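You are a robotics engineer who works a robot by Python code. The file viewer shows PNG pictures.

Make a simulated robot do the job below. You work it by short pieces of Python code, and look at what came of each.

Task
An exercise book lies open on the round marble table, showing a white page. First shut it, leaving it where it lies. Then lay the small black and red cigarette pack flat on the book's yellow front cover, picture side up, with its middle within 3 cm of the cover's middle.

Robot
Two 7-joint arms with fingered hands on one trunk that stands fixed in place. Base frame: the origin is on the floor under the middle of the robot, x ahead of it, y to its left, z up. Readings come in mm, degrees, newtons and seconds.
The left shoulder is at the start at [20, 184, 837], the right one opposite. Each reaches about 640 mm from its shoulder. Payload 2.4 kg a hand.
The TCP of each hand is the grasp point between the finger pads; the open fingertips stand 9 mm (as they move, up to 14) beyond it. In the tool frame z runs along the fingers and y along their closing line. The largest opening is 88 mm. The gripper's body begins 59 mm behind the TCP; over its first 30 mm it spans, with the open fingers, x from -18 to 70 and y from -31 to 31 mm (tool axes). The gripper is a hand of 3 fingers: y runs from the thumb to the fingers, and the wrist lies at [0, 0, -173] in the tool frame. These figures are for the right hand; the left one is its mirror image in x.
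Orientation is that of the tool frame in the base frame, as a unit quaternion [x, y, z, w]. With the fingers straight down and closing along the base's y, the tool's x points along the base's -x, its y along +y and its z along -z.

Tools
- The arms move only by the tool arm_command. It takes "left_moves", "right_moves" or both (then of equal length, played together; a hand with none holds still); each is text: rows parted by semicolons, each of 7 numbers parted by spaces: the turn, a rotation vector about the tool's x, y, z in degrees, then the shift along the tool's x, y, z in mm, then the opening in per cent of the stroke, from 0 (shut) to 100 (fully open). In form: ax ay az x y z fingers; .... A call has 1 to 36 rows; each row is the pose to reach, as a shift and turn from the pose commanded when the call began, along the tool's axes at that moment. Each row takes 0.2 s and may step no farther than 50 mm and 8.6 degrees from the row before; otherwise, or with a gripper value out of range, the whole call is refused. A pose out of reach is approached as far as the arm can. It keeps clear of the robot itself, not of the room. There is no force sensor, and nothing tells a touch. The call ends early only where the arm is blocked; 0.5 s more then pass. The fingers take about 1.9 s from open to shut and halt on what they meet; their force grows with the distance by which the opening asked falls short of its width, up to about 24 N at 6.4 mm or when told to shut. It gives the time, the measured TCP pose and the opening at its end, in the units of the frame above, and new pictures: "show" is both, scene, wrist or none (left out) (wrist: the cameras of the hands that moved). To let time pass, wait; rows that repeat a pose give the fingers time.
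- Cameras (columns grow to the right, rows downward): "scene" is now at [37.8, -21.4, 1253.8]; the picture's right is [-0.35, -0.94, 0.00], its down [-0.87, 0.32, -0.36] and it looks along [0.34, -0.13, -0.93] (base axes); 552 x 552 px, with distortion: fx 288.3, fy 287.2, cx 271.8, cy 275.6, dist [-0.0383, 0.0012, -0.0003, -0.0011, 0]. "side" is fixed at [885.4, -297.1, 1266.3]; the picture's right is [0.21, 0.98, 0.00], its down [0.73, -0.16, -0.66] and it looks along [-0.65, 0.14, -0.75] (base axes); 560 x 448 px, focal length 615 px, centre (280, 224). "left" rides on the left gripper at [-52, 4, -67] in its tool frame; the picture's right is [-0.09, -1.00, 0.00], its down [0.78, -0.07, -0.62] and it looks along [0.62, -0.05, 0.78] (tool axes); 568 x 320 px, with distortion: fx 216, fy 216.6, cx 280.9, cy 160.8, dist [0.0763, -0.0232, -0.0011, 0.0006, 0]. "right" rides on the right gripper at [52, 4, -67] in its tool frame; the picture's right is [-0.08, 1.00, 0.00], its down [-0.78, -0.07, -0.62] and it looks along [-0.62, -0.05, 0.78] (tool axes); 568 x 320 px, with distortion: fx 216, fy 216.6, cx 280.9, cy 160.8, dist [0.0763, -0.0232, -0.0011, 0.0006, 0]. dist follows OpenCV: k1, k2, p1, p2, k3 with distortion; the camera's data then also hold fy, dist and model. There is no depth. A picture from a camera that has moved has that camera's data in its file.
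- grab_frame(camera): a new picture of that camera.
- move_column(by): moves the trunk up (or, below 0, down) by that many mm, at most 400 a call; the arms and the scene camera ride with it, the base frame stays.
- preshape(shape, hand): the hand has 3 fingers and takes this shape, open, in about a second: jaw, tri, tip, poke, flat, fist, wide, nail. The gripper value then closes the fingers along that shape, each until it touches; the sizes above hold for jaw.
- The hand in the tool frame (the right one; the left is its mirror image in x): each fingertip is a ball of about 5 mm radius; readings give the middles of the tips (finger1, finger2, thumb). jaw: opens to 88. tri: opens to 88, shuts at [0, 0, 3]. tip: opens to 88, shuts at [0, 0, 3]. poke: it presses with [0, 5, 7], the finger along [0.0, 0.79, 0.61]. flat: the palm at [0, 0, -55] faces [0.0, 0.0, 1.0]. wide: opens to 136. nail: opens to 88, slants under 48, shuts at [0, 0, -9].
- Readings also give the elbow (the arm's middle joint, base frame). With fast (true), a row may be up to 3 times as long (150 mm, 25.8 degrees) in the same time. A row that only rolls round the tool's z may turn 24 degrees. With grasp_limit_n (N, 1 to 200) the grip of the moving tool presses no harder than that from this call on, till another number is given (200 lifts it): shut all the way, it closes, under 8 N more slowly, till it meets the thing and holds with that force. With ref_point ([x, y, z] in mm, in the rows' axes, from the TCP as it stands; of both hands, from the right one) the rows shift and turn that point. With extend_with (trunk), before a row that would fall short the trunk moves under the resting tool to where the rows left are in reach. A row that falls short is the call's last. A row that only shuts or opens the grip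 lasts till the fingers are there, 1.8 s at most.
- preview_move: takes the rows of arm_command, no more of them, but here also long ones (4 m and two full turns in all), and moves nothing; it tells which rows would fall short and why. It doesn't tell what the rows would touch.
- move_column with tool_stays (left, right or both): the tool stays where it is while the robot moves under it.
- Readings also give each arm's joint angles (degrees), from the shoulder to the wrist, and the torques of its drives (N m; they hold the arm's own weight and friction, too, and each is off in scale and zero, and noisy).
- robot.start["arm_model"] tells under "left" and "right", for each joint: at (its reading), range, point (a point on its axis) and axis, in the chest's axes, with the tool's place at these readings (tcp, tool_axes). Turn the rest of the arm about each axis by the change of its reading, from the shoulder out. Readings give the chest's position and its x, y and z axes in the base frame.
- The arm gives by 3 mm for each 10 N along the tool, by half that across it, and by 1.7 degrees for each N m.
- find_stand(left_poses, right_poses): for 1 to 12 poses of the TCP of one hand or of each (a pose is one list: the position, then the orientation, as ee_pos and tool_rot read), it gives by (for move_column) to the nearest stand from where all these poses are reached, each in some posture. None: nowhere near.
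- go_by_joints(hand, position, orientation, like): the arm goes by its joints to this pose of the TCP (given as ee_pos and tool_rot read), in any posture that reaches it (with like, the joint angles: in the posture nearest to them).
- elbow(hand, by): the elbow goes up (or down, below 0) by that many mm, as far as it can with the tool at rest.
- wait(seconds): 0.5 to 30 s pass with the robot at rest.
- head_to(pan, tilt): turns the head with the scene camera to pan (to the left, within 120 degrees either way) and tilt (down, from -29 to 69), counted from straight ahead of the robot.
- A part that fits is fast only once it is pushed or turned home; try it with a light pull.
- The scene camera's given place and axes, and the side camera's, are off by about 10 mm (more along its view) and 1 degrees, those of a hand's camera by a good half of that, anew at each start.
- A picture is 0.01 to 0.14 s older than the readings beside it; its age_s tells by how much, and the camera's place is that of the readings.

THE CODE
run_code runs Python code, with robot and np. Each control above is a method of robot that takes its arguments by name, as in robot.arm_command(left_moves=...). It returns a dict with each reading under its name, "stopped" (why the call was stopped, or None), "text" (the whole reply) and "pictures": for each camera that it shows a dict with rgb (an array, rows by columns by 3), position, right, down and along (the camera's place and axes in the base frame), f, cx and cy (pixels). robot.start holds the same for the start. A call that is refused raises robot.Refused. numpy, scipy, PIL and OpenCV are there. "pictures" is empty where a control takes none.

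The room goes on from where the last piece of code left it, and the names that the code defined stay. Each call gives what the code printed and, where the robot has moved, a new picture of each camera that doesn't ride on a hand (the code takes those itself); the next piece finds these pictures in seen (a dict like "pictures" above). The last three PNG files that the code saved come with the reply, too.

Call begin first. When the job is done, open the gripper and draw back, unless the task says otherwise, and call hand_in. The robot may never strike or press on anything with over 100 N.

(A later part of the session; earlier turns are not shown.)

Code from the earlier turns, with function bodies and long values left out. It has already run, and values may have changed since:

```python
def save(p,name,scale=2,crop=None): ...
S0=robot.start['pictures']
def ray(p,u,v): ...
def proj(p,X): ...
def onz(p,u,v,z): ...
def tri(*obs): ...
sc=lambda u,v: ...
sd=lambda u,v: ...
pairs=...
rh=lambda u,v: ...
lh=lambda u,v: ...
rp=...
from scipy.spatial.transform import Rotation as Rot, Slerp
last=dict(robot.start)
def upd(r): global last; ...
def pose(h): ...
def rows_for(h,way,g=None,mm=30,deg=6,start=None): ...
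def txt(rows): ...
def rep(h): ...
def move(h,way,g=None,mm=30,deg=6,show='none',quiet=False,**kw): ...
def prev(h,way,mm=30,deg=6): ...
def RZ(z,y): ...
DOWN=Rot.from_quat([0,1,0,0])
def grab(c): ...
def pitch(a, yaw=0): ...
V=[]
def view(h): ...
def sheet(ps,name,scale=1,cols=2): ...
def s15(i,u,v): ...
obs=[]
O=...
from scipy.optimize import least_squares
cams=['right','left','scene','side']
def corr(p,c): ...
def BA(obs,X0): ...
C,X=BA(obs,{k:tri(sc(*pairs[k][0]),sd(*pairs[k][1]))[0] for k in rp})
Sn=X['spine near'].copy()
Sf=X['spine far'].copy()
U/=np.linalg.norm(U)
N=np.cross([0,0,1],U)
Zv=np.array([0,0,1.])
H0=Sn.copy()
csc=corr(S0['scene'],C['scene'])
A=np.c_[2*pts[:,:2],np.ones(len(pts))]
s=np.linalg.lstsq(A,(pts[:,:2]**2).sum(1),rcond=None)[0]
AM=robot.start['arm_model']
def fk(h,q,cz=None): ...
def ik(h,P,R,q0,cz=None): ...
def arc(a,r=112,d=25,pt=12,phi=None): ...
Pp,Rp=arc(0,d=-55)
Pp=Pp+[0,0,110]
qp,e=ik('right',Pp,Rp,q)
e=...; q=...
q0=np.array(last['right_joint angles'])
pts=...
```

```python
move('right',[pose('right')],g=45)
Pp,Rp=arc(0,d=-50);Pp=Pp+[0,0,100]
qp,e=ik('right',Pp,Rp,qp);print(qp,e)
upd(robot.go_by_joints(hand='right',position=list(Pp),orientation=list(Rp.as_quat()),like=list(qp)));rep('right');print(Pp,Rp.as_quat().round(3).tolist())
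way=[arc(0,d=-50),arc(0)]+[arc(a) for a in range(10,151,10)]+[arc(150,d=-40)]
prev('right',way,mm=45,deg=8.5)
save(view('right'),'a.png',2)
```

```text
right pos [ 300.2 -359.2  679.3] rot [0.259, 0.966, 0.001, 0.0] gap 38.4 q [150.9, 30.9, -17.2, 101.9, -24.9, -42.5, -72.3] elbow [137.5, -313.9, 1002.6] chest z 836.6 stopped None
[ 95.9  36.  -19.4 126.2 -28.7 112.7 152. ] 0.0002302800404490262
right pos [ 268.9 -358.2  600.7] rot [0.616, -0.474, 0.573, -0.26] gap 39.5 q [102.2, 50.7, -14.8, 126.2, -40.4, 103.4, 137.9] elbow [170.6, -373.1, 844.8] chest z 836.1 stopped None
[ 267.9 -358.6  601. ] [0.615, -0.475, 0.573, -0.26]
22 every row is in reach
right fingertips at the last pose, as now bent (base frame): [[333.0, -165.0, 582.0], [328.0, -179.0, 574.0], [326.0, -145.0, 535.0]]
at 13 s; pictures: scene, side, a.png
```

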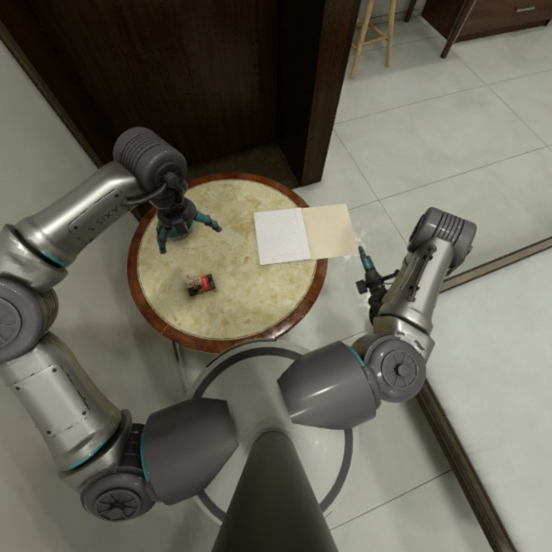

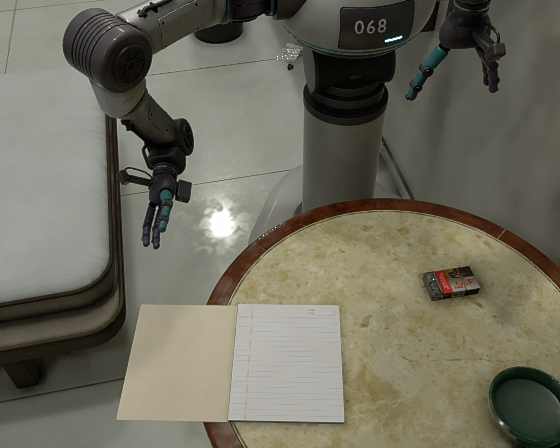

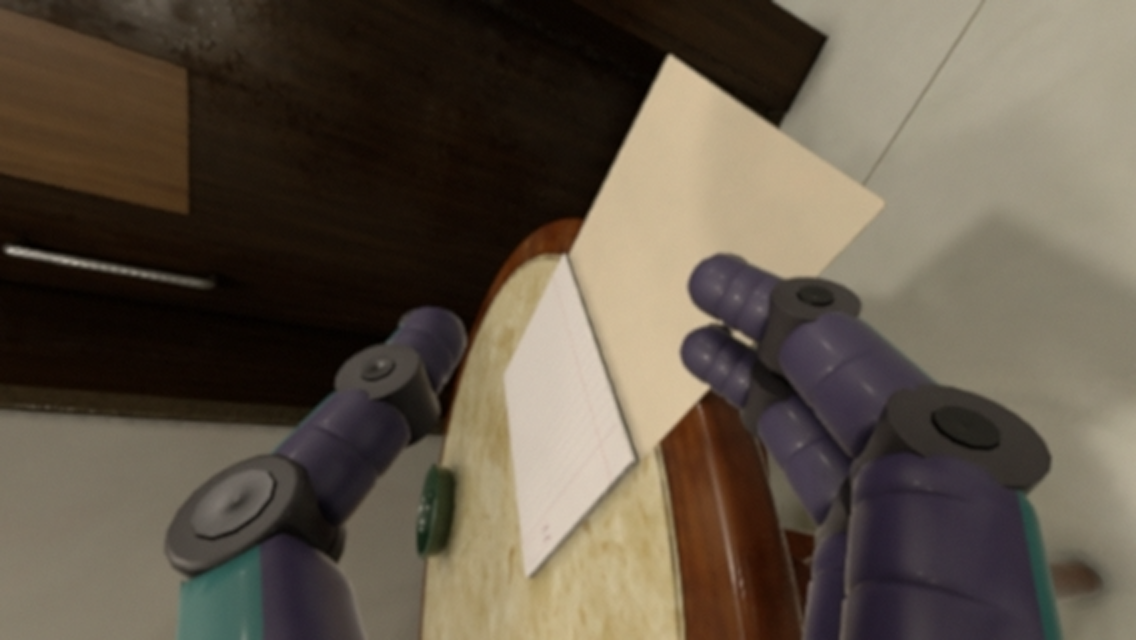

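```python
h2=lambda u,v:((u+.5)/2-.5,(v+.5)/2-.5)
for k,uv in {'cov far':(669,53),'cov near':(886,204),'spine far':(565,255),'spine near':(636,459),'page far left':(503,374),'page near left':(528,576)}.items(): obs.append((V[5],'right',k,h2(*uv)))
C,X=BA(obs,X)
move('right',[arc(0,d=-45)],mm=25)
p=view('right');save(p,'a.png',2)
print(proj(corr(p,C['right']),[X[k] for k in rp])*2)
```

```text
rms px 0.4912216782721675
right [-4.5 -3.9  4.8  0.1  0.2  0.2]
left [-1.3 -0.3 -1.6  0.   0.1  0.3]
scene [  0.8  -3.5 -16.4   1.2  -0.    0.3]
side [-4.  -5.6 -0.7  0.8 -0.4  0.6]
page far left [ 555.3 -154.2  504.5] [1.5 1.1 1.7]
page near left [ 377.5 -111.1  503.9] [1.4 1.1 1.8]
spine far [ 520.4 -301.4  502.8] [1.3 0.7 1.6]
spine near [ 342.1 -258.9  502.7] [1.4 0.7 1.5]
cov far [ 485.1 -445.5  498.4] [1.5 0.9 1.6]
cov near [ 307.8 -401.7  499.1] [1.5 0.8 1.4]
right pos [ 273.2 -359.   499.6] rot [0.616, -0.474, 0.573, -0.261] gap 39.5 q [67.1, 47.6, 12.5, 98.2, -36.4, 99.8, 142.0] elbow [164.2, -357.2, 749.7] chest z 836.1 stopped None
[[397.  366.1]
 [370.6 600.9]
 [438.  223.8]
 [434.1 458.9]
 [512.7 -30. ]
 [608.1  87. ]]
at 14 s; pictures: scene, side, a.png
```

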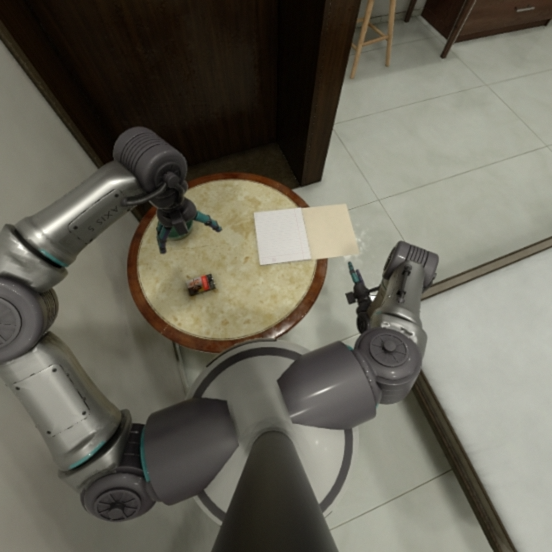

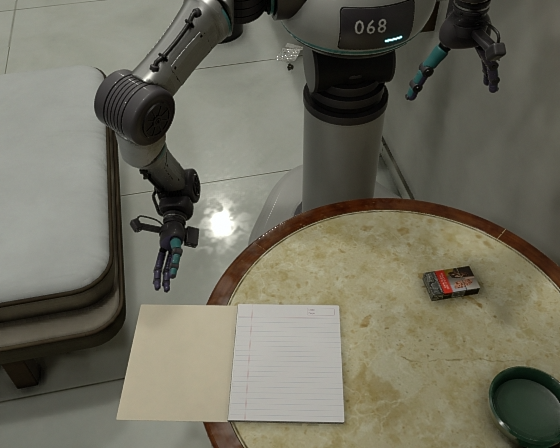

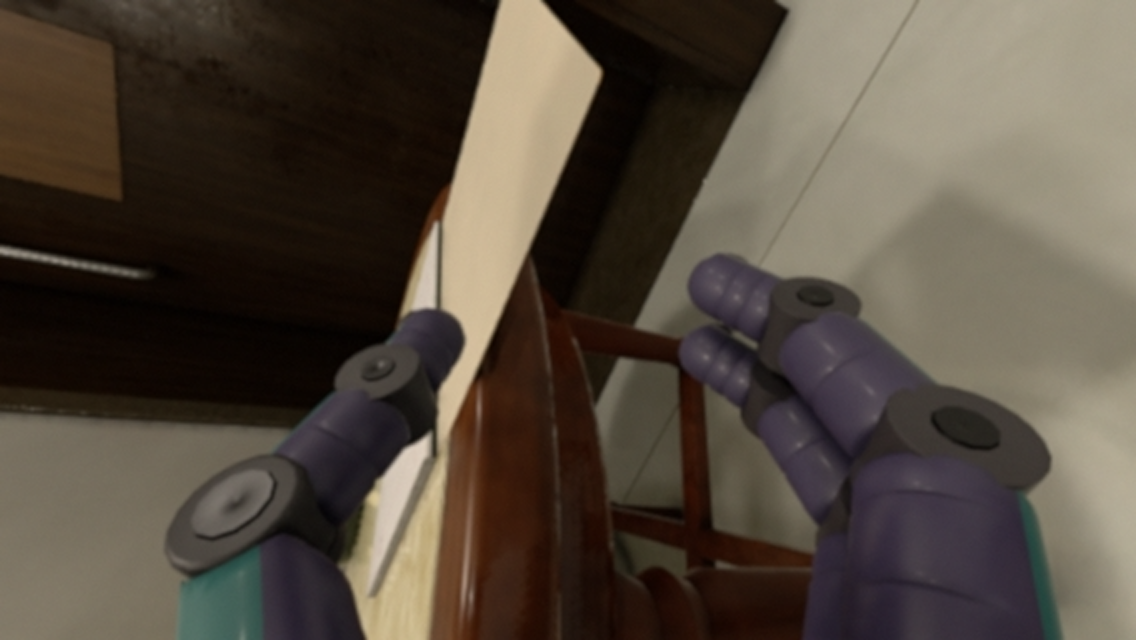

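```python
Sn=X['spine near'].copy();Sf=X['spine far'].copy()
U=Sf-Sn;U[2]=0;U/=np.linalg.norm(U);N=np.cross([0,0,1],U)
H0=Sn.copy();H0[2]=501
move('right',[arc(0,d=25)],mm=12)
p1=view('right');s1=grab('side')
move('right',[arc(a) for a in np.arange(3,31,3)])
p2=view('right')
sheet([p1,p2],'a.png',1.5);save(s1,'b.png',1.5)
```

```text
right pos [ 338.9 -376.5  504.4] rot [0.614, -0.476, 0.574, -0.258] gap 39.5 q [73.2, 45.7, 14.4, 88.4, -32.5, 85.3, 144.6] elbow [176.7, -350.2, 760.4] chest z 836.1 stopped None
right pos [ 344.3 -359.5  555.3] rot [0.703, -0.333, 0.614, -0.131] gap 39.5 q [90.6, 43.9, 2.8, 105.3, -28.8, 89.1, 117.2] elbow [194.0, -351.4, 812.5] chest z 836.1 stopped None
at 18 s; pictures: scene, side, a.png, b.png
```

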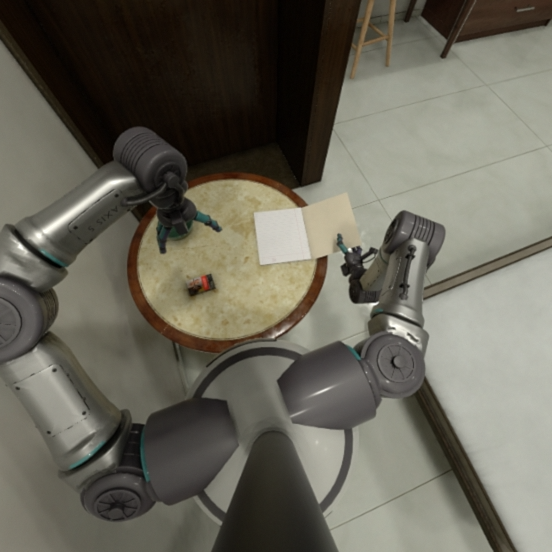

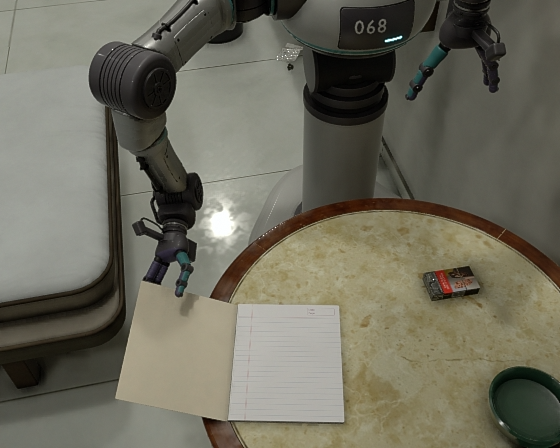

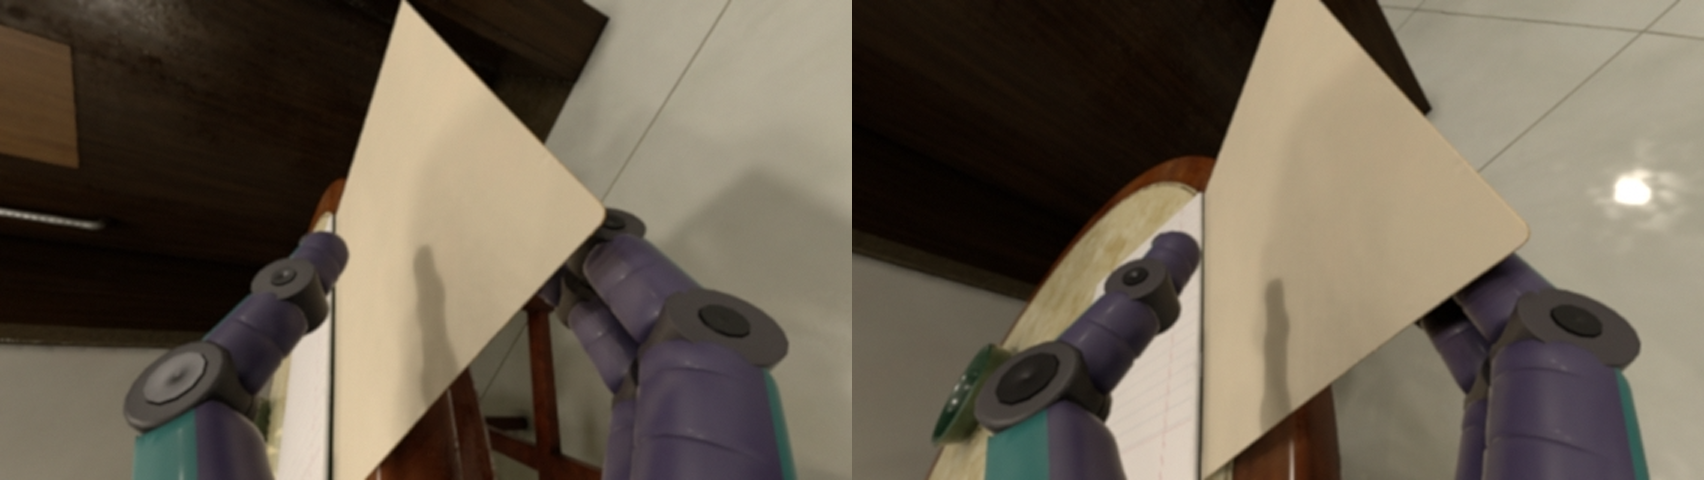

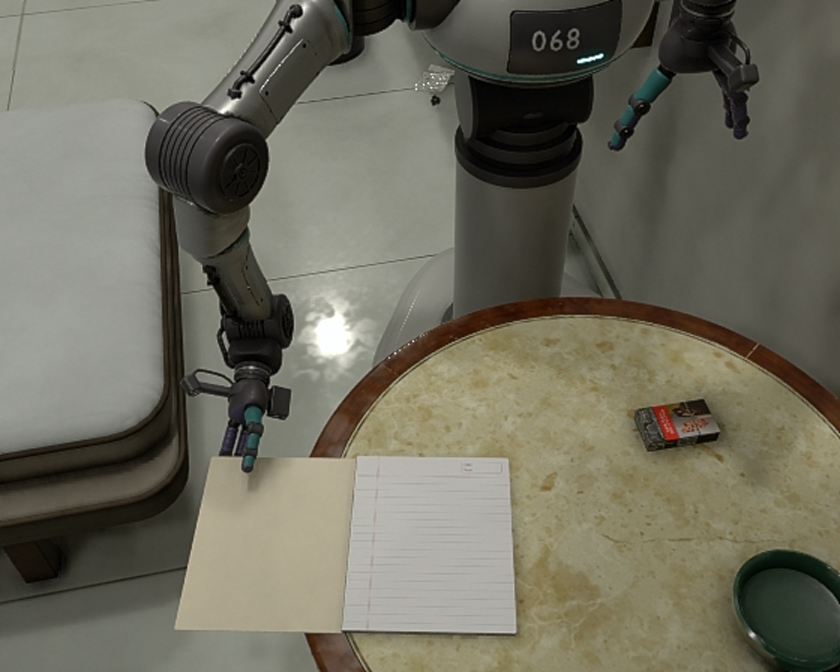

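```python
csd=corr(S0['side'],C['side']);csc=corr(S0['scene'],C['scene']);cl=corr(S0['left'],C['left'])
print([onz(csc,u,v,0) for u,v in [(177,350),(186,388)]],[onz(csd,u,v,0) for u,v in [(382,145),(405,198)]],[onz(cl,u/2,v/2,0) for u,v in [(425,180),(465,495)]])
move('right',[arc(a) for a in np.arange(34,87,4)])
save(view('right'),'a.png',1.5)
```

```text
[array([343.7, 304.4,   0. ]), array([178.9, 306.8,   0. ])] [array([-508.6,  312.5,    0. ]), array([-270.4,  302.4,    0. ])] [array([ 20.3, 280.4,   0. ]), array([-1195.4,   264.8,     0. ])]
right pos [ 364.4 -270.3  612.8] rot [0.776, -0.039, 0.618, 0.119] gap 39.5 q [102.7, 21.4, 1.3, 123.0, -5.6, 98.4, 74.0] elbow [243.2, -273.0, 863.9] chest z 840.6 stopped None
at 22 s; pictures: scene, side, a.png
```

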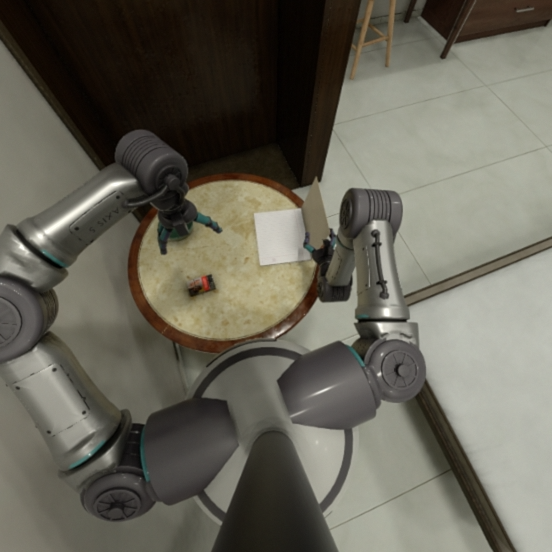

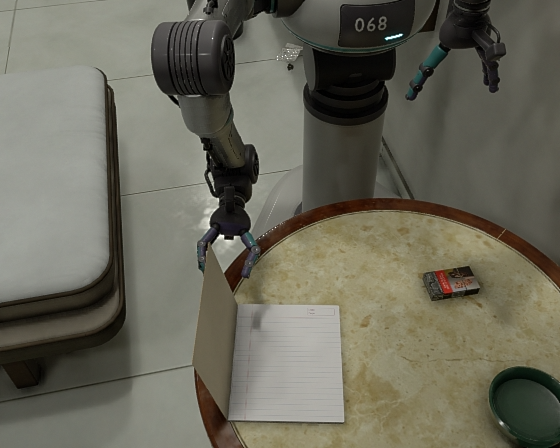

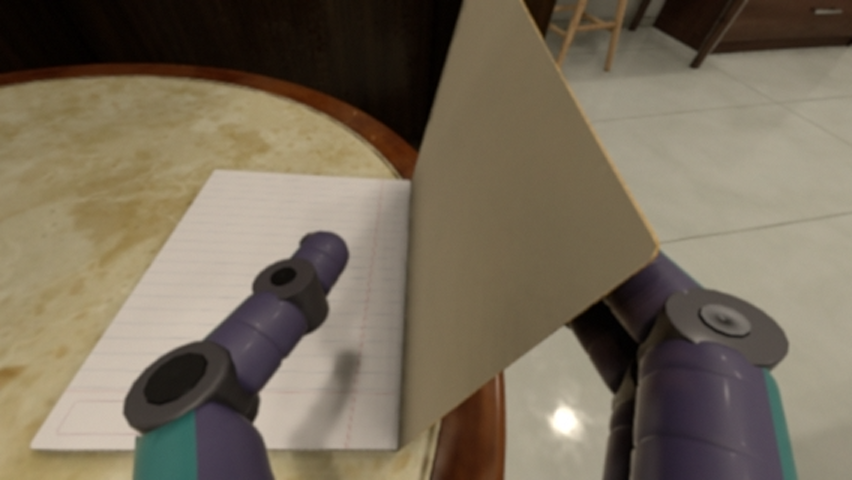

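```python
way=[arc(a) for a in np.arange(89,126,3)]
prev('right',way+[arc(a) for a in np.arange(130,151,5)]+[arc(150,d=-30)])
move('right',way)
save(view('right'),'a.png',1.5)
```

```text
20 every row is in reach
right fingertips at the last pose, as now bent (base frame): [[343.0, -166.0, 582.0], [338.0, -179.0, 574.0], [337.0, -145.0, 535.0]]
right pos [ 381.7 -201.1  593.1] rot [0.756, 0.176, 0.565, 0.279] gap 39.3 q [98.5, 1.4, 5.9, 116.9, 13.5, 97.3, 48.8] elbow [259.9, -186.4, 846.3] chest z 835.9 stopped None
at 25 s; pictures: scene, side, a.png
```

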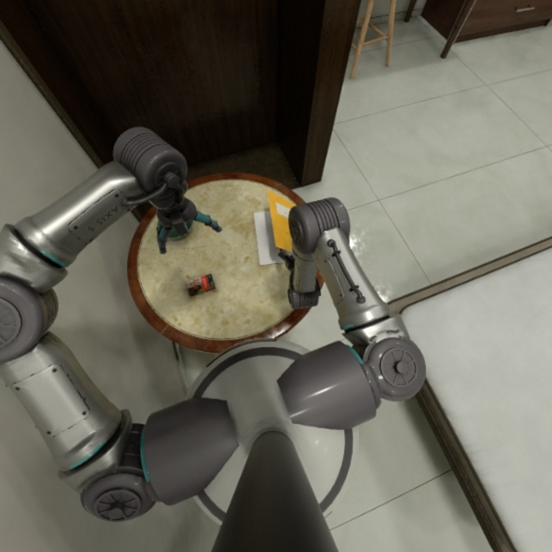

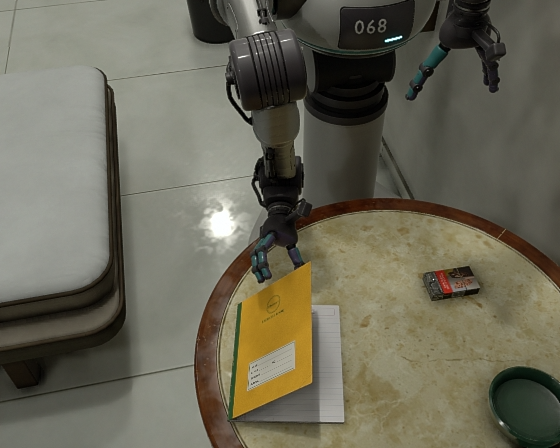

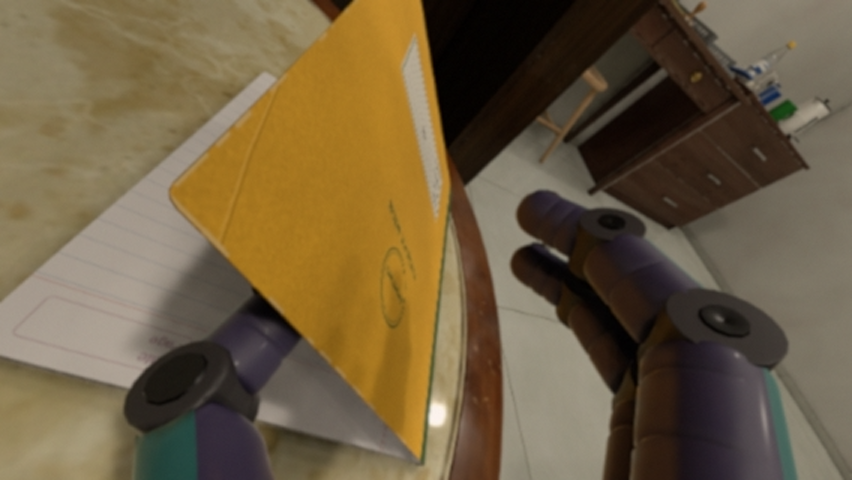

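```python
move('right',[arc(a) for a in np.arange(129,151,3)])
p1=view('right')
move('right',[arc(150,d=-35)],mm=6)
p2=view('right');sheet([p1,p2],'a.png',1.5)
```

```text
right pos [ 389.  -172.1  555.9] rot [0.715, 0.306, 0.504, 0.375] gap 39.3 q [90.4, -8.4, 5.1, 104.8, 22.5, 93.1, 30.9] elbow [258.5, -148.1, 810.2] chest z 835.9 stopped None
right pos [ 330.6 -157.4  557.8] rot [0.713, 0.306, 0.506, 0.376] gap 39.3 q [86.8, -11.0, 8.7, 115.2, 26.5, 107.6, 33.9] elbow [250.4, -132.4, 798.2] chest z 835.9 stopped None
at 29 s; pictures: scene, side, a.png
```

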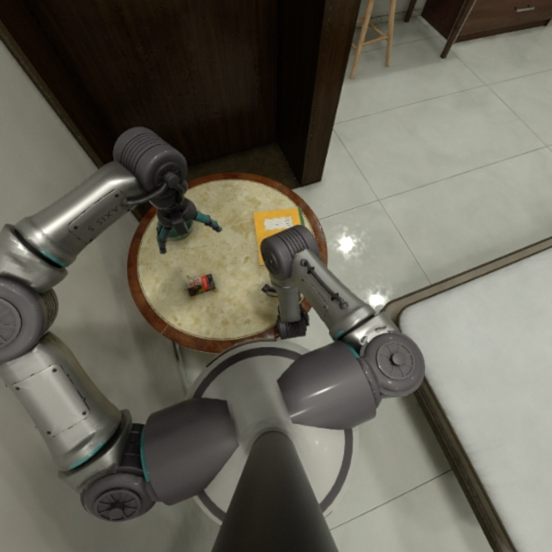

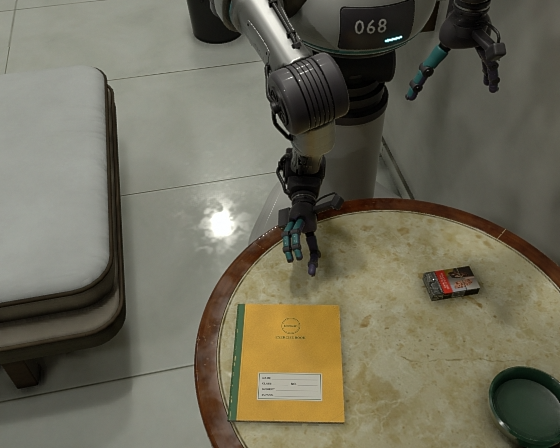

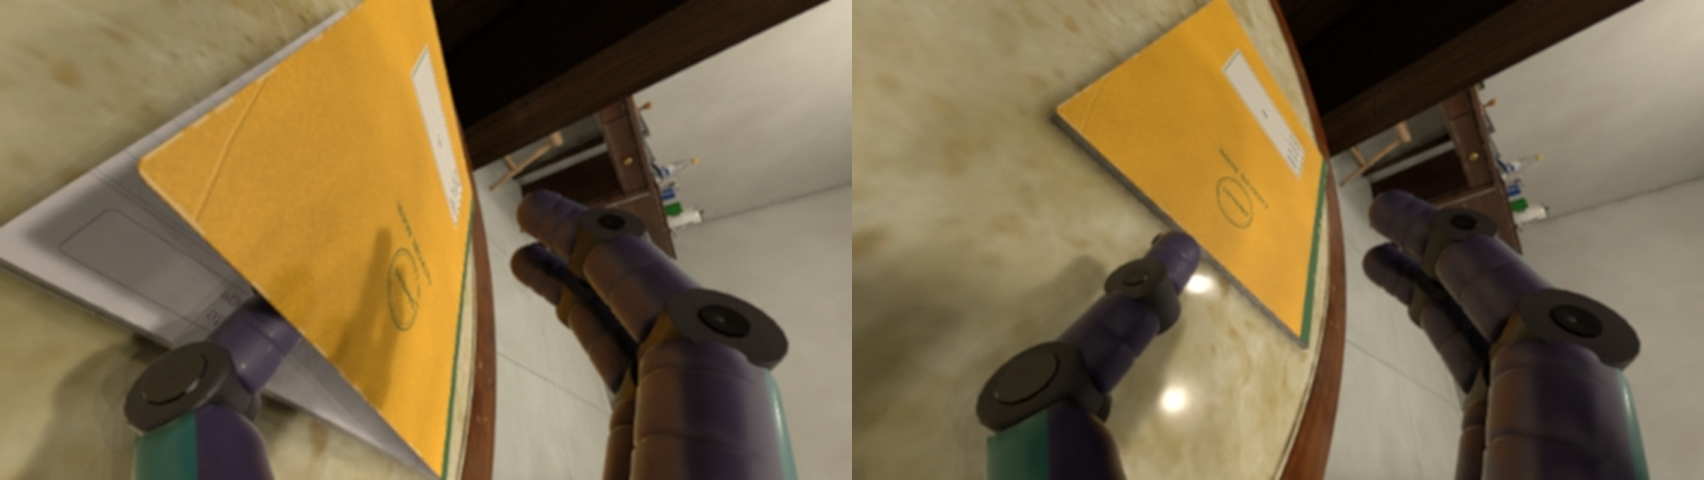

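```python
pl,Rl=pose('left');sh=np.array([20,0,last['chest position'][2]])
way=[]
for a in np.arange(4,25,4):
    Q=Rot.from_euler('y',-a,degrees=True);way.append((sh+Q.apply(pl-sh),Q*Rl))
move('left',way[:3]);move('left',way[3:])
s=grab('side');save(s,'a.png',8,(410,250,495,315))
def G(yaw,tilt): return Rot.from_euler('z',yaw,degrees=True)*Rot.from_euler('y',-tilt,degrees=True)*DOWN
print(G(90,15).as_matrix().round(2).tolist())
for cz in (836,790):
  for tilt in (0,15):
    for P,yaw in [([375,70,508],90),([375,70,580],90),([449,-206,514],0),([449,-206,580],0)]:
        q,e=ik('right',np.array(P),G(yaw,tilt),np.array([110,0,10,60,-20,-40,-100.]),cz);print(cz,tilt,P,q,round(e,1),fk('right',q,cz)[2][3])
```

```text
left pos [319.6  22.8 895.4] rot [-0.001, 0.994, 0.0, 0.106] gap 87.8 q [139.5, 13.1, 77.8, 81.2, 126.2, 93.2, -24.8] elbow [179.0, 213.0, 1014.8] chest z 835.9 stopped None
left pos [301.8  21.3 957.7] rot [0.0, 0.978, -0.001, 0.208] gap 87.8 q [149.1, 12.9, 81.0, 80.0, 123.8, 95.4, -24.0] elbow [145.1, 210.9, 1041.0] chest z 835.9 stopped None
[[-0.0, -1.0, 0.0], [-0.97, 0.0, 0.26], [-0.26, 0.0, -0.97]]
836 0 [375, 70, 508] [  68.1  -23.    81.7   21.6  -98.2  -71.3 -132.6] 1.4 [213.3 -66.9 754.4]
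836 0 [375, 70, 580] [  97.8  -23.    37.7   45.4  -40.4  -60.4 -129.1] 0.0 [234.6 -76.  844.7]
836 0 [449, -206, 514] [ 87.1   6.   10.5  34.5 -12.8 -53.3 -88.8] 0.0 [ 256.7 -204.4  798.6]
836 0 [449, -206, 580] [103.3   6.9   8.2  51.1 -12.1 -52.9 -87.4] 0.0 [ 257.4 -209.1  865.7]
836 15 [375, 70, 508] [  87.7  -18.2   30.4   47.1  -27.   -39.  -143.3] 0.0 [241.8 -96.9 804.8]
836 15 [375, 70, 580] [ 103.4  -14.4   35.9   61.7  -27.5  -40.8 -138.1] 0.0 [ 246.4 -109.8  868.2]
836 15 [449, -206, 514] [ 99.4   6.2   4.4  65.7 -11.5 -19.2 -85.7] 0.0 [ 258.9 -208.1  849.5]
836 15 [449, -206, 580] [113.2   6.5   3.4  75.9 -11.3 -22.7 -85.5] 0.0 [ 248.7 -209.5  906.1]
790 0 [375, 70, 508] [  90.6  -23.    40.3   40.   -47.3  -61.  -128.8] 0.0 [233.6 -75.2 772.5]
790 0 [375, 70, 580] [ 108.   -23.    36.3   50.6  -31.7  -62.2 -130.9] 0.0 [230.  -76.5 836.3]
790 0 [449, -206, 514] [ 99.1   6.7   8.7  47.7 -12.3 -52.1 -87.6] 0.0 [ 259.  -208.3  802.4]
790 0 [449, -206, 580] [111.5   7.1   7.7  55.7 -11.7 -56.6 -87.2] 0.0 [ 250.6 -210.3  853.3]
790 15 [375, 70, 508] [  98.3  -15.6   34.    57.8  -27.8  -39.5 -139.4] 0.0 [ 247.  -105.6  801.4]
790 15 [375, 70, 580] [ 111.2  -12.5   38.9   65.9  -26.2  -44.7 -136.9] 0.0 [ 241.6 -116.6  854.6]
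790 15 [449, -206, 514] [109.3   6.3   3.6  73.5 -11.3 -21.2 -85.5] 0.0 [ 253.  -209.   844.2]
790 15 [449, -206, 580] [121.6   6.8   3.4  79.5 -11.3 -27.5 -85.4] 0.0 [ 236.  -210.8  892.5]
at 31 s; pictures: scene, side, a.png
```

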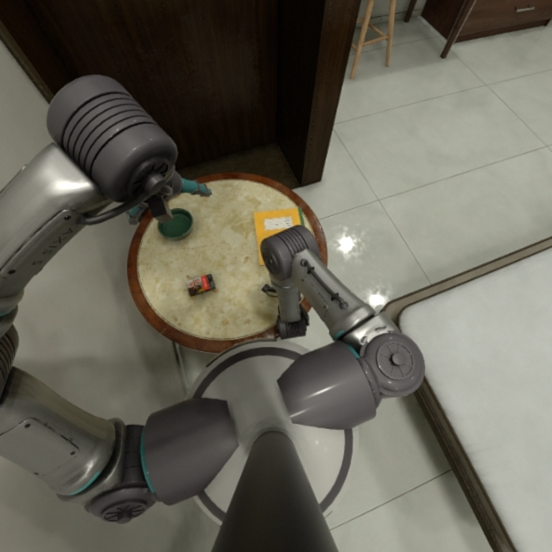

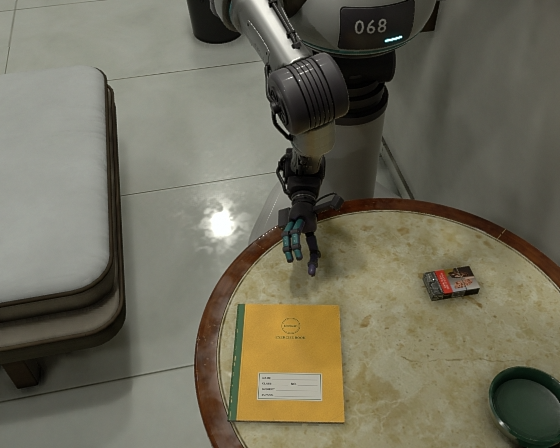

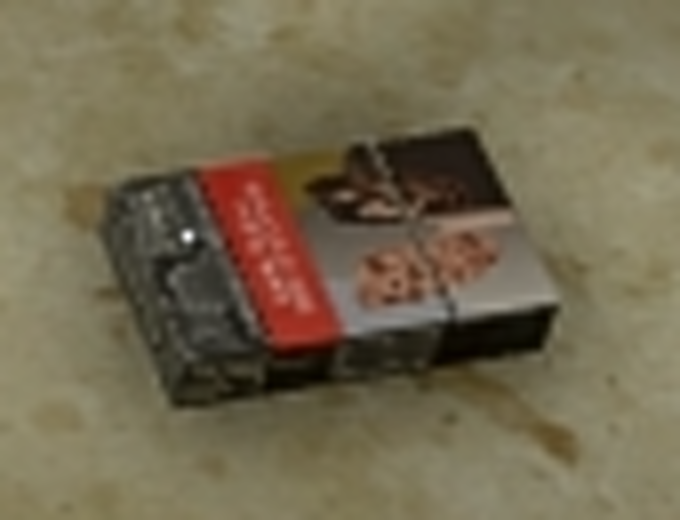

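```python
p,R=pose('right')
way=[(p+[10,-20,50],R*Rot.from_euler('z',-10,degrees=True)),(np.array([340,-200,660]),arc(100,pt=35)[1])]
prev('right',way)
move('right',way,g=100)
q0=np.array(last['right_joint angles'])
Pv,Rv=np.array([350,-150,670.]),G(30,15)
qv,e=ik('right',Pv,Rv,np.array([120,0,10,80,-20,-30,-100.]));print(qv,e)
for t in np.linspace(0,1,7):
    p,r,pts=fk('right',q0+(qv-q0)*t);print(p,pts[3],pts[5])
```

```text
12 every row is in reach
right fingertips at the last pose, as now bent (base frame): [[347.0, -221.0, 671.0], [338.0, -225.0, 659.0], [343.0, -174.0, 652.0]]
right pos [ 341.4 -198.6  660.8] rot [0.886, 0.048, 0.443, 0.13] gap 88.1 q [129.4, 20.6, 16.1, 142.3, 21.4, 72.3, 46.4] elbow [210.0, -259.7, 961.3] chest z 835.9 stopped None
[ 143.6    9.3    9.7  115.   -20.3  -17.3 -100.4] 0.0026454777702713274
[ 340.8 -198.   660.9] [ 210.8 -261.6  960.5] [ 202.8 -165.4  760.2]
[ 356.8 -167.   656.6] [ 207.3 -254.6  969.7] [ 222.7 -166.6  766.1]
[ 364.9 -141.4  655.4] [ 203.2 -247.5  978.6] [ 242.3 -168.   774.7]
[ 365.8 -124.8  655.6] [ 198.5 -240.4  987.3] [ 261.3 -169.4  786.2]
[ 361.9 -120.2  657. ] [ 193.2 -233.2  995.7] [ 279.4 -170.7  800.5]
[ 355.9 -128.7  660.9] [ 187.4 -225.9 1003.8] [ 296.1 -171.7  817.6]
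[ 350. -150.  670.] [ 181.1 -218.6 1011.4] [ 311.2 -172.4  837.2]
at 34 s; pictures: scene, side
```

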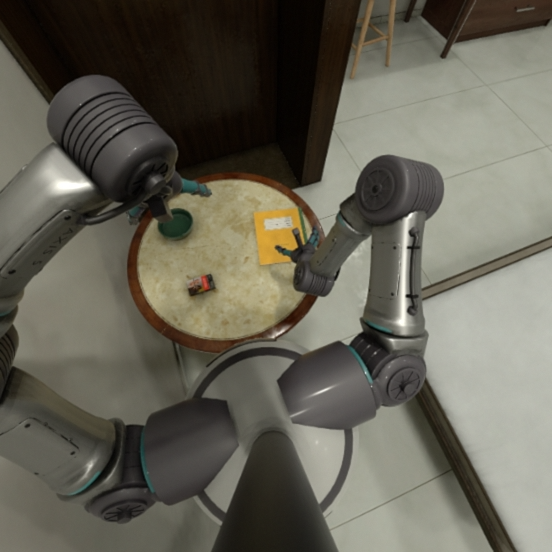

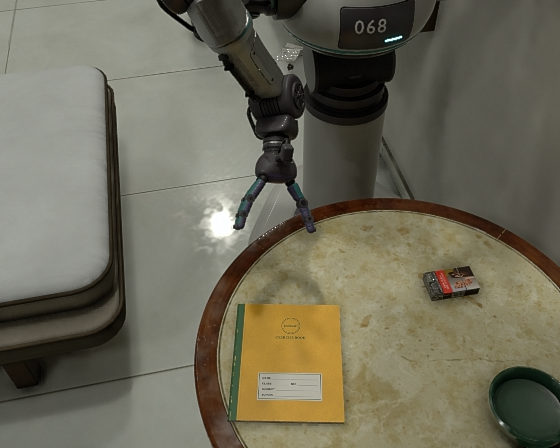

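```python
upd(robot.go_by_joints(hand='right',position=list(Pv),orientation=list(Rv.as_quat()),like=list(qv)));rep('right')
upd(robot.move_column(by=-35));rep('right')
V2=[]
for P,R in [([350,-40,610],G(60,10)),([372,10,590],G(90,8))]:
    move('right',[(P,R)]);V2.append(view('right'))
save(V2[0],'a.png',2);save(V2[1],'b.png',2)
```

```text
right pos [ 350.2 -150.8  669. ] rot [-0.256, 0.958, 0.034, 0.126] gap 88.1 q [143.8, 9.4, 9.6, 115.1, -20.5, -17.4, -100.2] elbow [180.9, -220.1, 1010.9] chest z 835.5 stopped None
right pos [ 351.1 -150.2  635.5] rot [-0.256, 0.958, 0.034, 0.126] gap 88.1 q [143.1, 9.0, 9.4, 115.1, -19.7, -16.6, -100.9] elbow [181.0, -220.0, 976.4] chest z 804.0 stopped None
right pos [347.2 -40.3 609.2] rot [-0.499, 0.862, 0.044, 0.076] gap 88.1 q [130.7, -2.3, 26.3, 100.4, -25.6, -27.4, -109.7] elbow [214.1, -163.7, 941.2] chest z 804.0 stopped None
right pos [374.   10.  589.5] rot [-0.705, 0.706, 0.051, 0.048] gap 88.1 q [114.7, -6.0, 36.5, 75.3, -32.9, -45.5, -134.8] elbow [243.0, -144.1, 884.3] chest z 804.0 stopped None
at 41 s; pictures: scene, side, a.png, b.png
```

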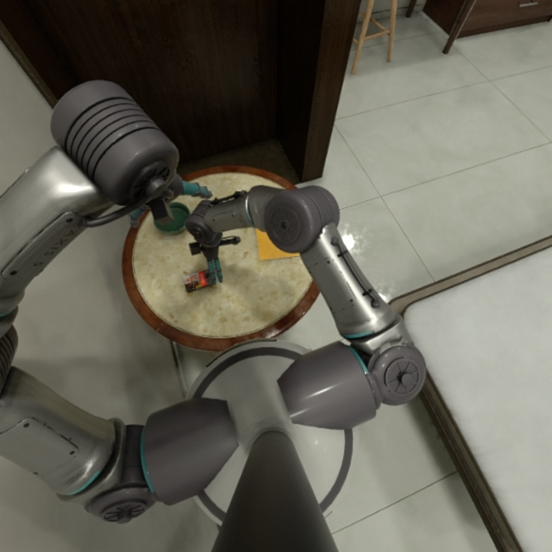

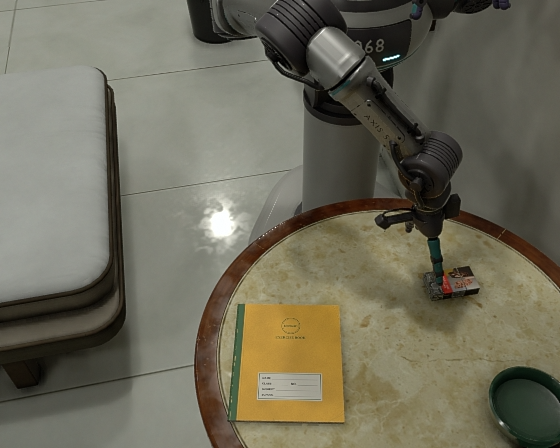

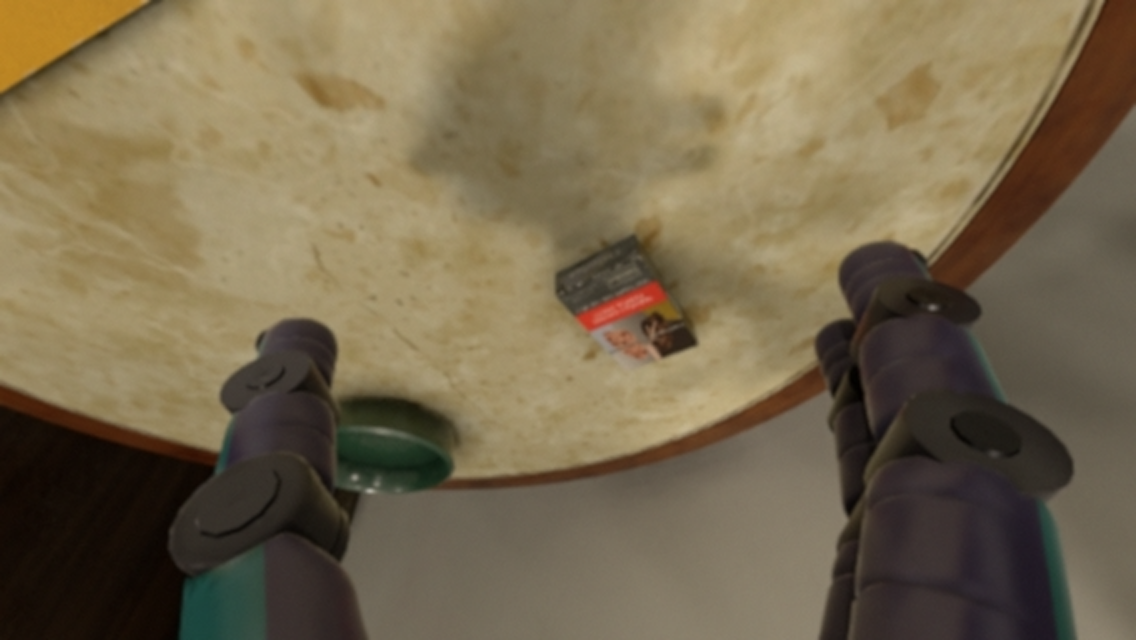

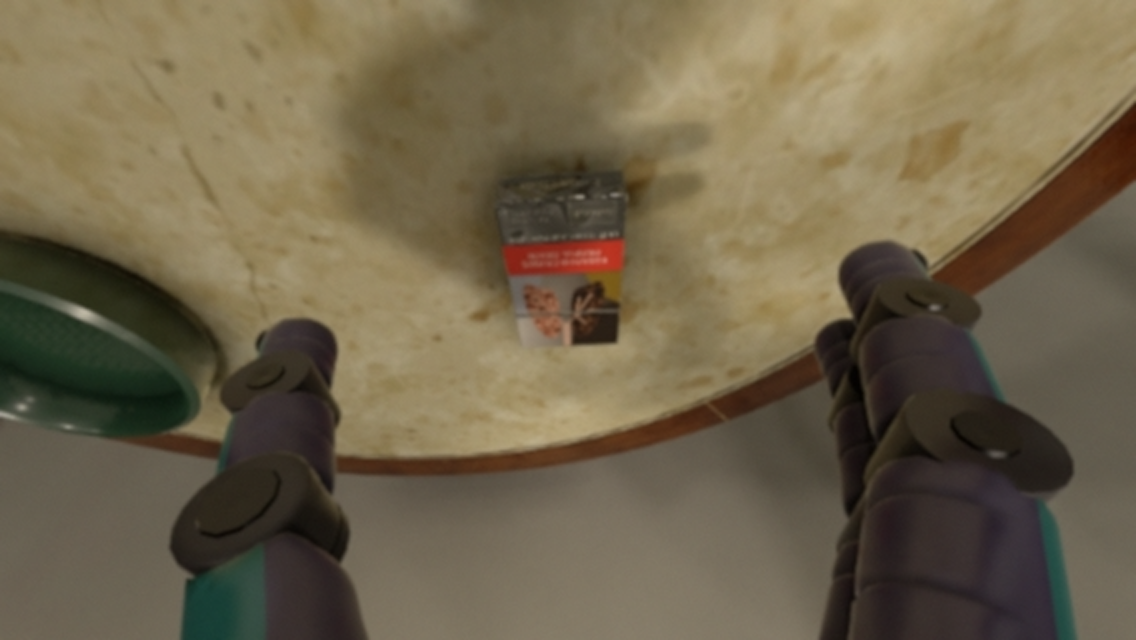

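```python
s8=lambda u,v:(410+(u+.5)/8-.5,250+(v+.5)/8-.5)
new={'t far-x -y':[(V2[0],'right',h2(556,294)),(V2[1],'right',h2(497,208)),(s,'side',s8(180,368))],
't near -y':[(V2[0],'right',h2(644,254)),(V2[1],'right',h2(628,195)),(s,'side',s8(112,184))],
't near +y':[(V2[0],'right',h2(698,344)),(V2[1],'right',h2(617,342)),(s,'side',s8(474,128))],
't far +y':[(V2[0],'right',h2(629,368)),(V2[1],'right',h2(522,346)),(s,'side',s8(561,303))],
'b far -y':[(V2[0],'right',h2(555,273)),(V2[1],'right',h2(499,181)),(s,'side',s8(173,407))],
'b near -y':[(V2[0],'right',h2(635,234)),(V2[1],'right',h2(623,170))],
'spot':[(V2[0],'right',h2(590,355)),(V2[1],'right',h2(481,315)),(s,'side',s8(555,438))],
'spot2':[(V2[0],'right',h2(909,98)),(V2[1],'right',h2(934,151))]}
obs2=list(obs);X0=dict(X)
for k,l in new.items():
    for p,c,uv in l: obs2.append((p,c,k,uv))
    X0[k]=tri(*[(corr(p,C[c]),*uv) for p,c,uv in l])[0]
C,X=BA(obs2,X0)
T=np.array([X[k] for k in list(new)[:4]]);pc=T.mean(0);ax=(T[2]+T[3]-T[0]-T[1])/2;wd=(T[0]+T[3]-T[1]-T[2])/2
print(pc,ax,wd,np.degrees(np.arctan2(ax[1],ax[0])),np.degrees(np.arctan2(wd[1],wd[0])))
```

```text
rms px 0.500329803925332
right [-4.1 -4.3  5.2 -0.   0.2  0.1]
left [-1.5 -0.4 -1.7  0.1  0.1  0.3]
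scene [  0.9  -3.5 -15.1   1.2  -0.    0.3]
side [ 3.1 -5.6  4.3  0.7 -0.8  0.8]
page far left [ 555.2 -154.4  504.4] [1.  1.  1.2]
page near left [ 377.6 -111.3  503.6] [0.9 1.  1.5]
spine far [ 520.4 -301.2  502.8] [1.  0.6 1.2]
spine near [ 342.5 -259.   502.2] [0.8 0.5 1. ]
cov far [ 485.1 -445.1  498.6] [1.2 0.7 1.2]
cov near [ 308.1 -401.8  498.8] [1.1 0.6 0.9]
t far-x -y [398.8  26.9 512. ] [0.8 1.7 1.8]
t near -y [354.6  28.9 510.6] [0.6 1.1 1.6]
t near +y [358.2 101.3 512.4] [0.8 1.8 1.6]
t far +y [400.8 100.8 511.3] [0.9 1.6 1.5]
b far -y [398.9  26.1 498. ] [0.8 1.2 1.9]
b near -y [355.3  24.7 501.1] [0.6 1.2 2. ]
spot [420.6  93.2 497.1] [0.9 1.6 1.6]
spot2 [254.8  28.8 501.8] [0.9 0.9 1.4]
[378.1  64.5 511.6] [ 2.8 73.2  0.5] [43.4 -1.3  0.1] 87.80429652696891 -1.6776626843518996
at 41 s; pictures: none, as the robot has not moved
```

```python
Rg=G(88,5)
prev('right',[([378,64.5,560],Rg),([378,64.5,510],Rg)])
move('right',[([378,64.5,560],Rg)],g=48);move('right',[pose('right')]*3,quiet=True);print(last['right_finger_gap'],last['right_fingertips'])
move('right',[pose('right')],g=72);print(last['right_finger_gap'],last['right_fingertips'])
save(view('right'),'a.png',2)
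```

```text
5 every row is in reach
right fingertips at the last pose, as now bent (base frame): [[329.0, 59.0, 506.0], [328.0, 75.0, 508.0], [428.0, 63.0, 508.0]]
right pos [376.2  65.  559. ] rot [-0.693, 0.719, 0.03, 0.031] gap 54.1 q [104.1, -19.9, 34.8, 54.8, -32.0, -52.3, -130.3] elbow [240.4, -88.7, 837.3] chest z 804.0 stopped None
41.4 [[8.1, 25.0, 3.0], [-6.9, 25.7, 3.1], [0.8, -26.5, 2.1]]
right pos [376.3  64.9 559.3] rot [-0.693, 0.719, 0.03, 0.033] gap 59.6 q [104.2, -19.8, 34.8, 55.0, -32.0, -52.1, -130.3] elbow [240.9, -89.3, 836.3] chest z 804.0 stopped None
59.6 [[7.9, 36.9, 4.6], [-7.7, 36.2, 3.1], [-0.1, -36.6, 2.8]]
at 44 s; pictures: scene, side, a.png
```

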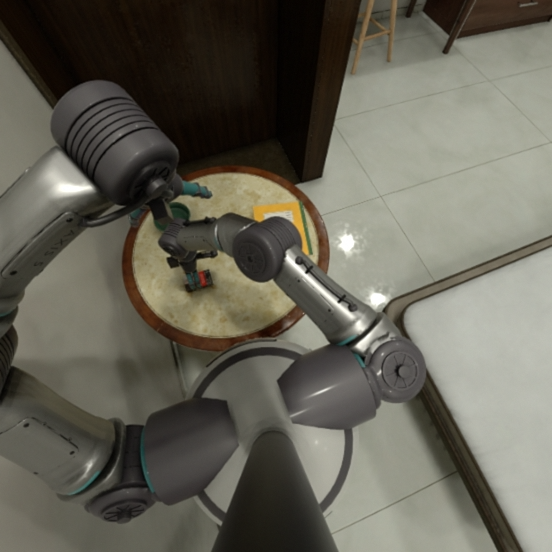

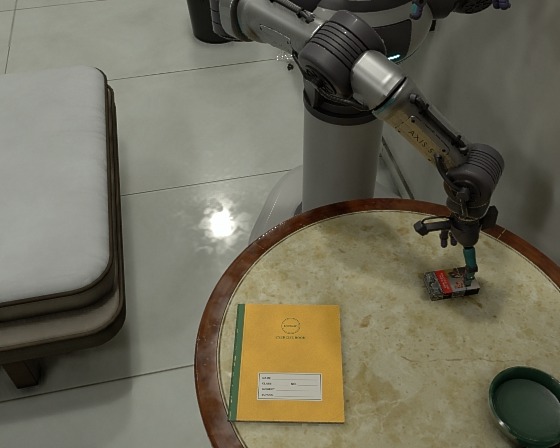

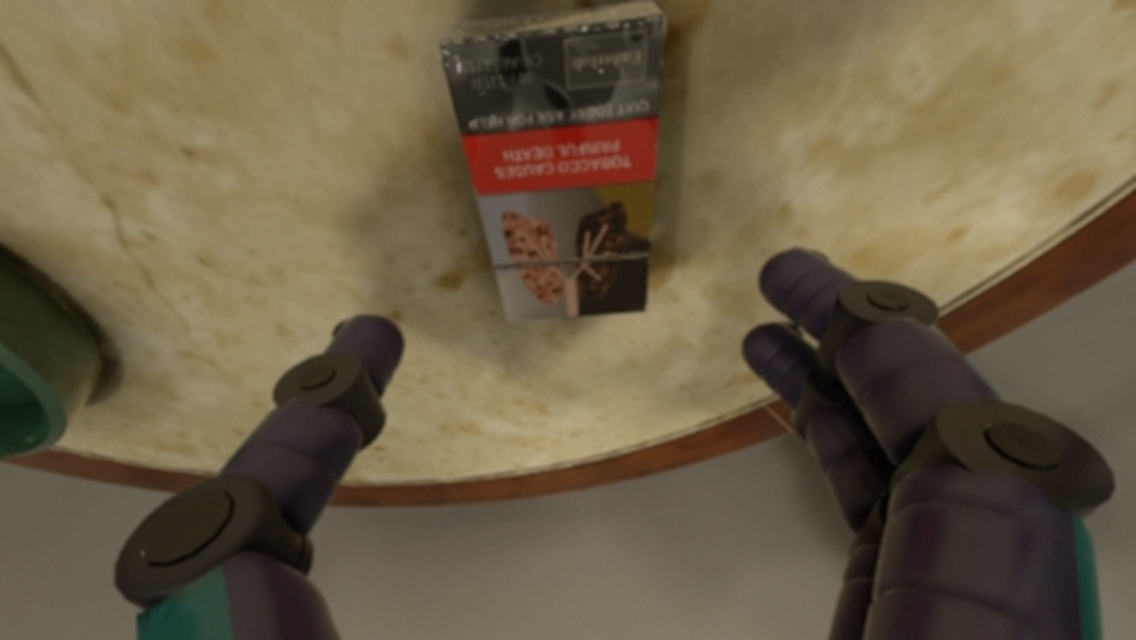

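```python
p=V[-1]
for k,uv in {'t far-x -y':(440,42),'t near -y':(666,16),'t near +y':(645,311),'t far +y':(506,321),'b near -y':(655,0),'spot':(450,280)}.items(): obs2.append((p,'right',k,h2(*uv)))
C,X=BA(obs2,X)
T=np.array([X[k] for k in list(new)[:4]]);pc=T.mean(0);print(pc)
tips=p['tcp']+p['R'].apply(np.array(last['right_fingertips']))
print(proj(corr(p,C['right']),tips)*2+.5,proj(p,tips)*2+.5)
move('right',[([pc[0],pc[1],526],Rg)],mm=12)
p=view('right');save(p,'a.png',2)
print(proj(corr(p,C['right']),T)*2+.5)
save(grab('side'),'b.png',8,(410,230,505,315))
```

```text
rms px 0.8919033545317073
right [-1.8 -4.2  7.6  0.  -0.2  0.3]
left [-1.2 -1.2 -1.8  0.2 -0.   0.3]
scene [ 0.8 -4.2 -9.8  1.2 -0.1  0.4]
side [-3.5 -3.4  5.8  0.7 -0.4  0.6]
page far left [ 555.7 -155.2  503.7] [1.  1.  1.3]
page near left [ 379.5 -112.   503. ] [0.8 1.  1.4]
spine far [ 521.  -301.   501.7] [1.  0.6 1.2]
spine near [ 344.  -258.4  501. ] [0.9 0.6 1.1]
cov far [ 485.6 -444.3  497.2] [1.2 0.7 1.2]
cov near [ 309.2 -400.8  497.4] [1.  0.6 0.9]
t far-x -y [399.   26.4 512.9] [0.9 0.9 2. ]
t near -y [355.5  28.1 512. ] [0.8 0.8 1.1]
t near +y [358.7 102.5 511.7] [0.6 1.5 1.5]
t far +y [400.9 101.8 510.7] [0.8 1.6 1.6]
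b far -y [397.9  27.6 496.7] [0.8 1.2 1.6]
b near -y [355.7  27.4 498. ] [0.6 0.8 1.3]
spot [421.   93.9 496.6] [0.9 1.4 1.5]
spot2 [256.   29.6 502.9] [0.9 0.9 1.4]
[378.5  64.7 511.8]
[[805.  273.2]
 [782.8 349.3]
 [389.5 346.3]] [[770.1 256.2]
 [752.7 327.2]
 [394.1 322.4]]
right pos [379.   62.8 526.3] rot [-0.693, 0.719, 0.03, 0.033] gap 59.9 q [97.4, -20.2, 34.5, 49.7, -35.7, -51.7, -130.6] elbow [241.6, -87.5, 808.1] chest z 799.7 stopped None
[[417.  105.8]
 [729.1  72.2]
 [674.5 398.7]
 [513.7 407. ]]
at 45 s; pictures: scene, side, a.png, b.png
```

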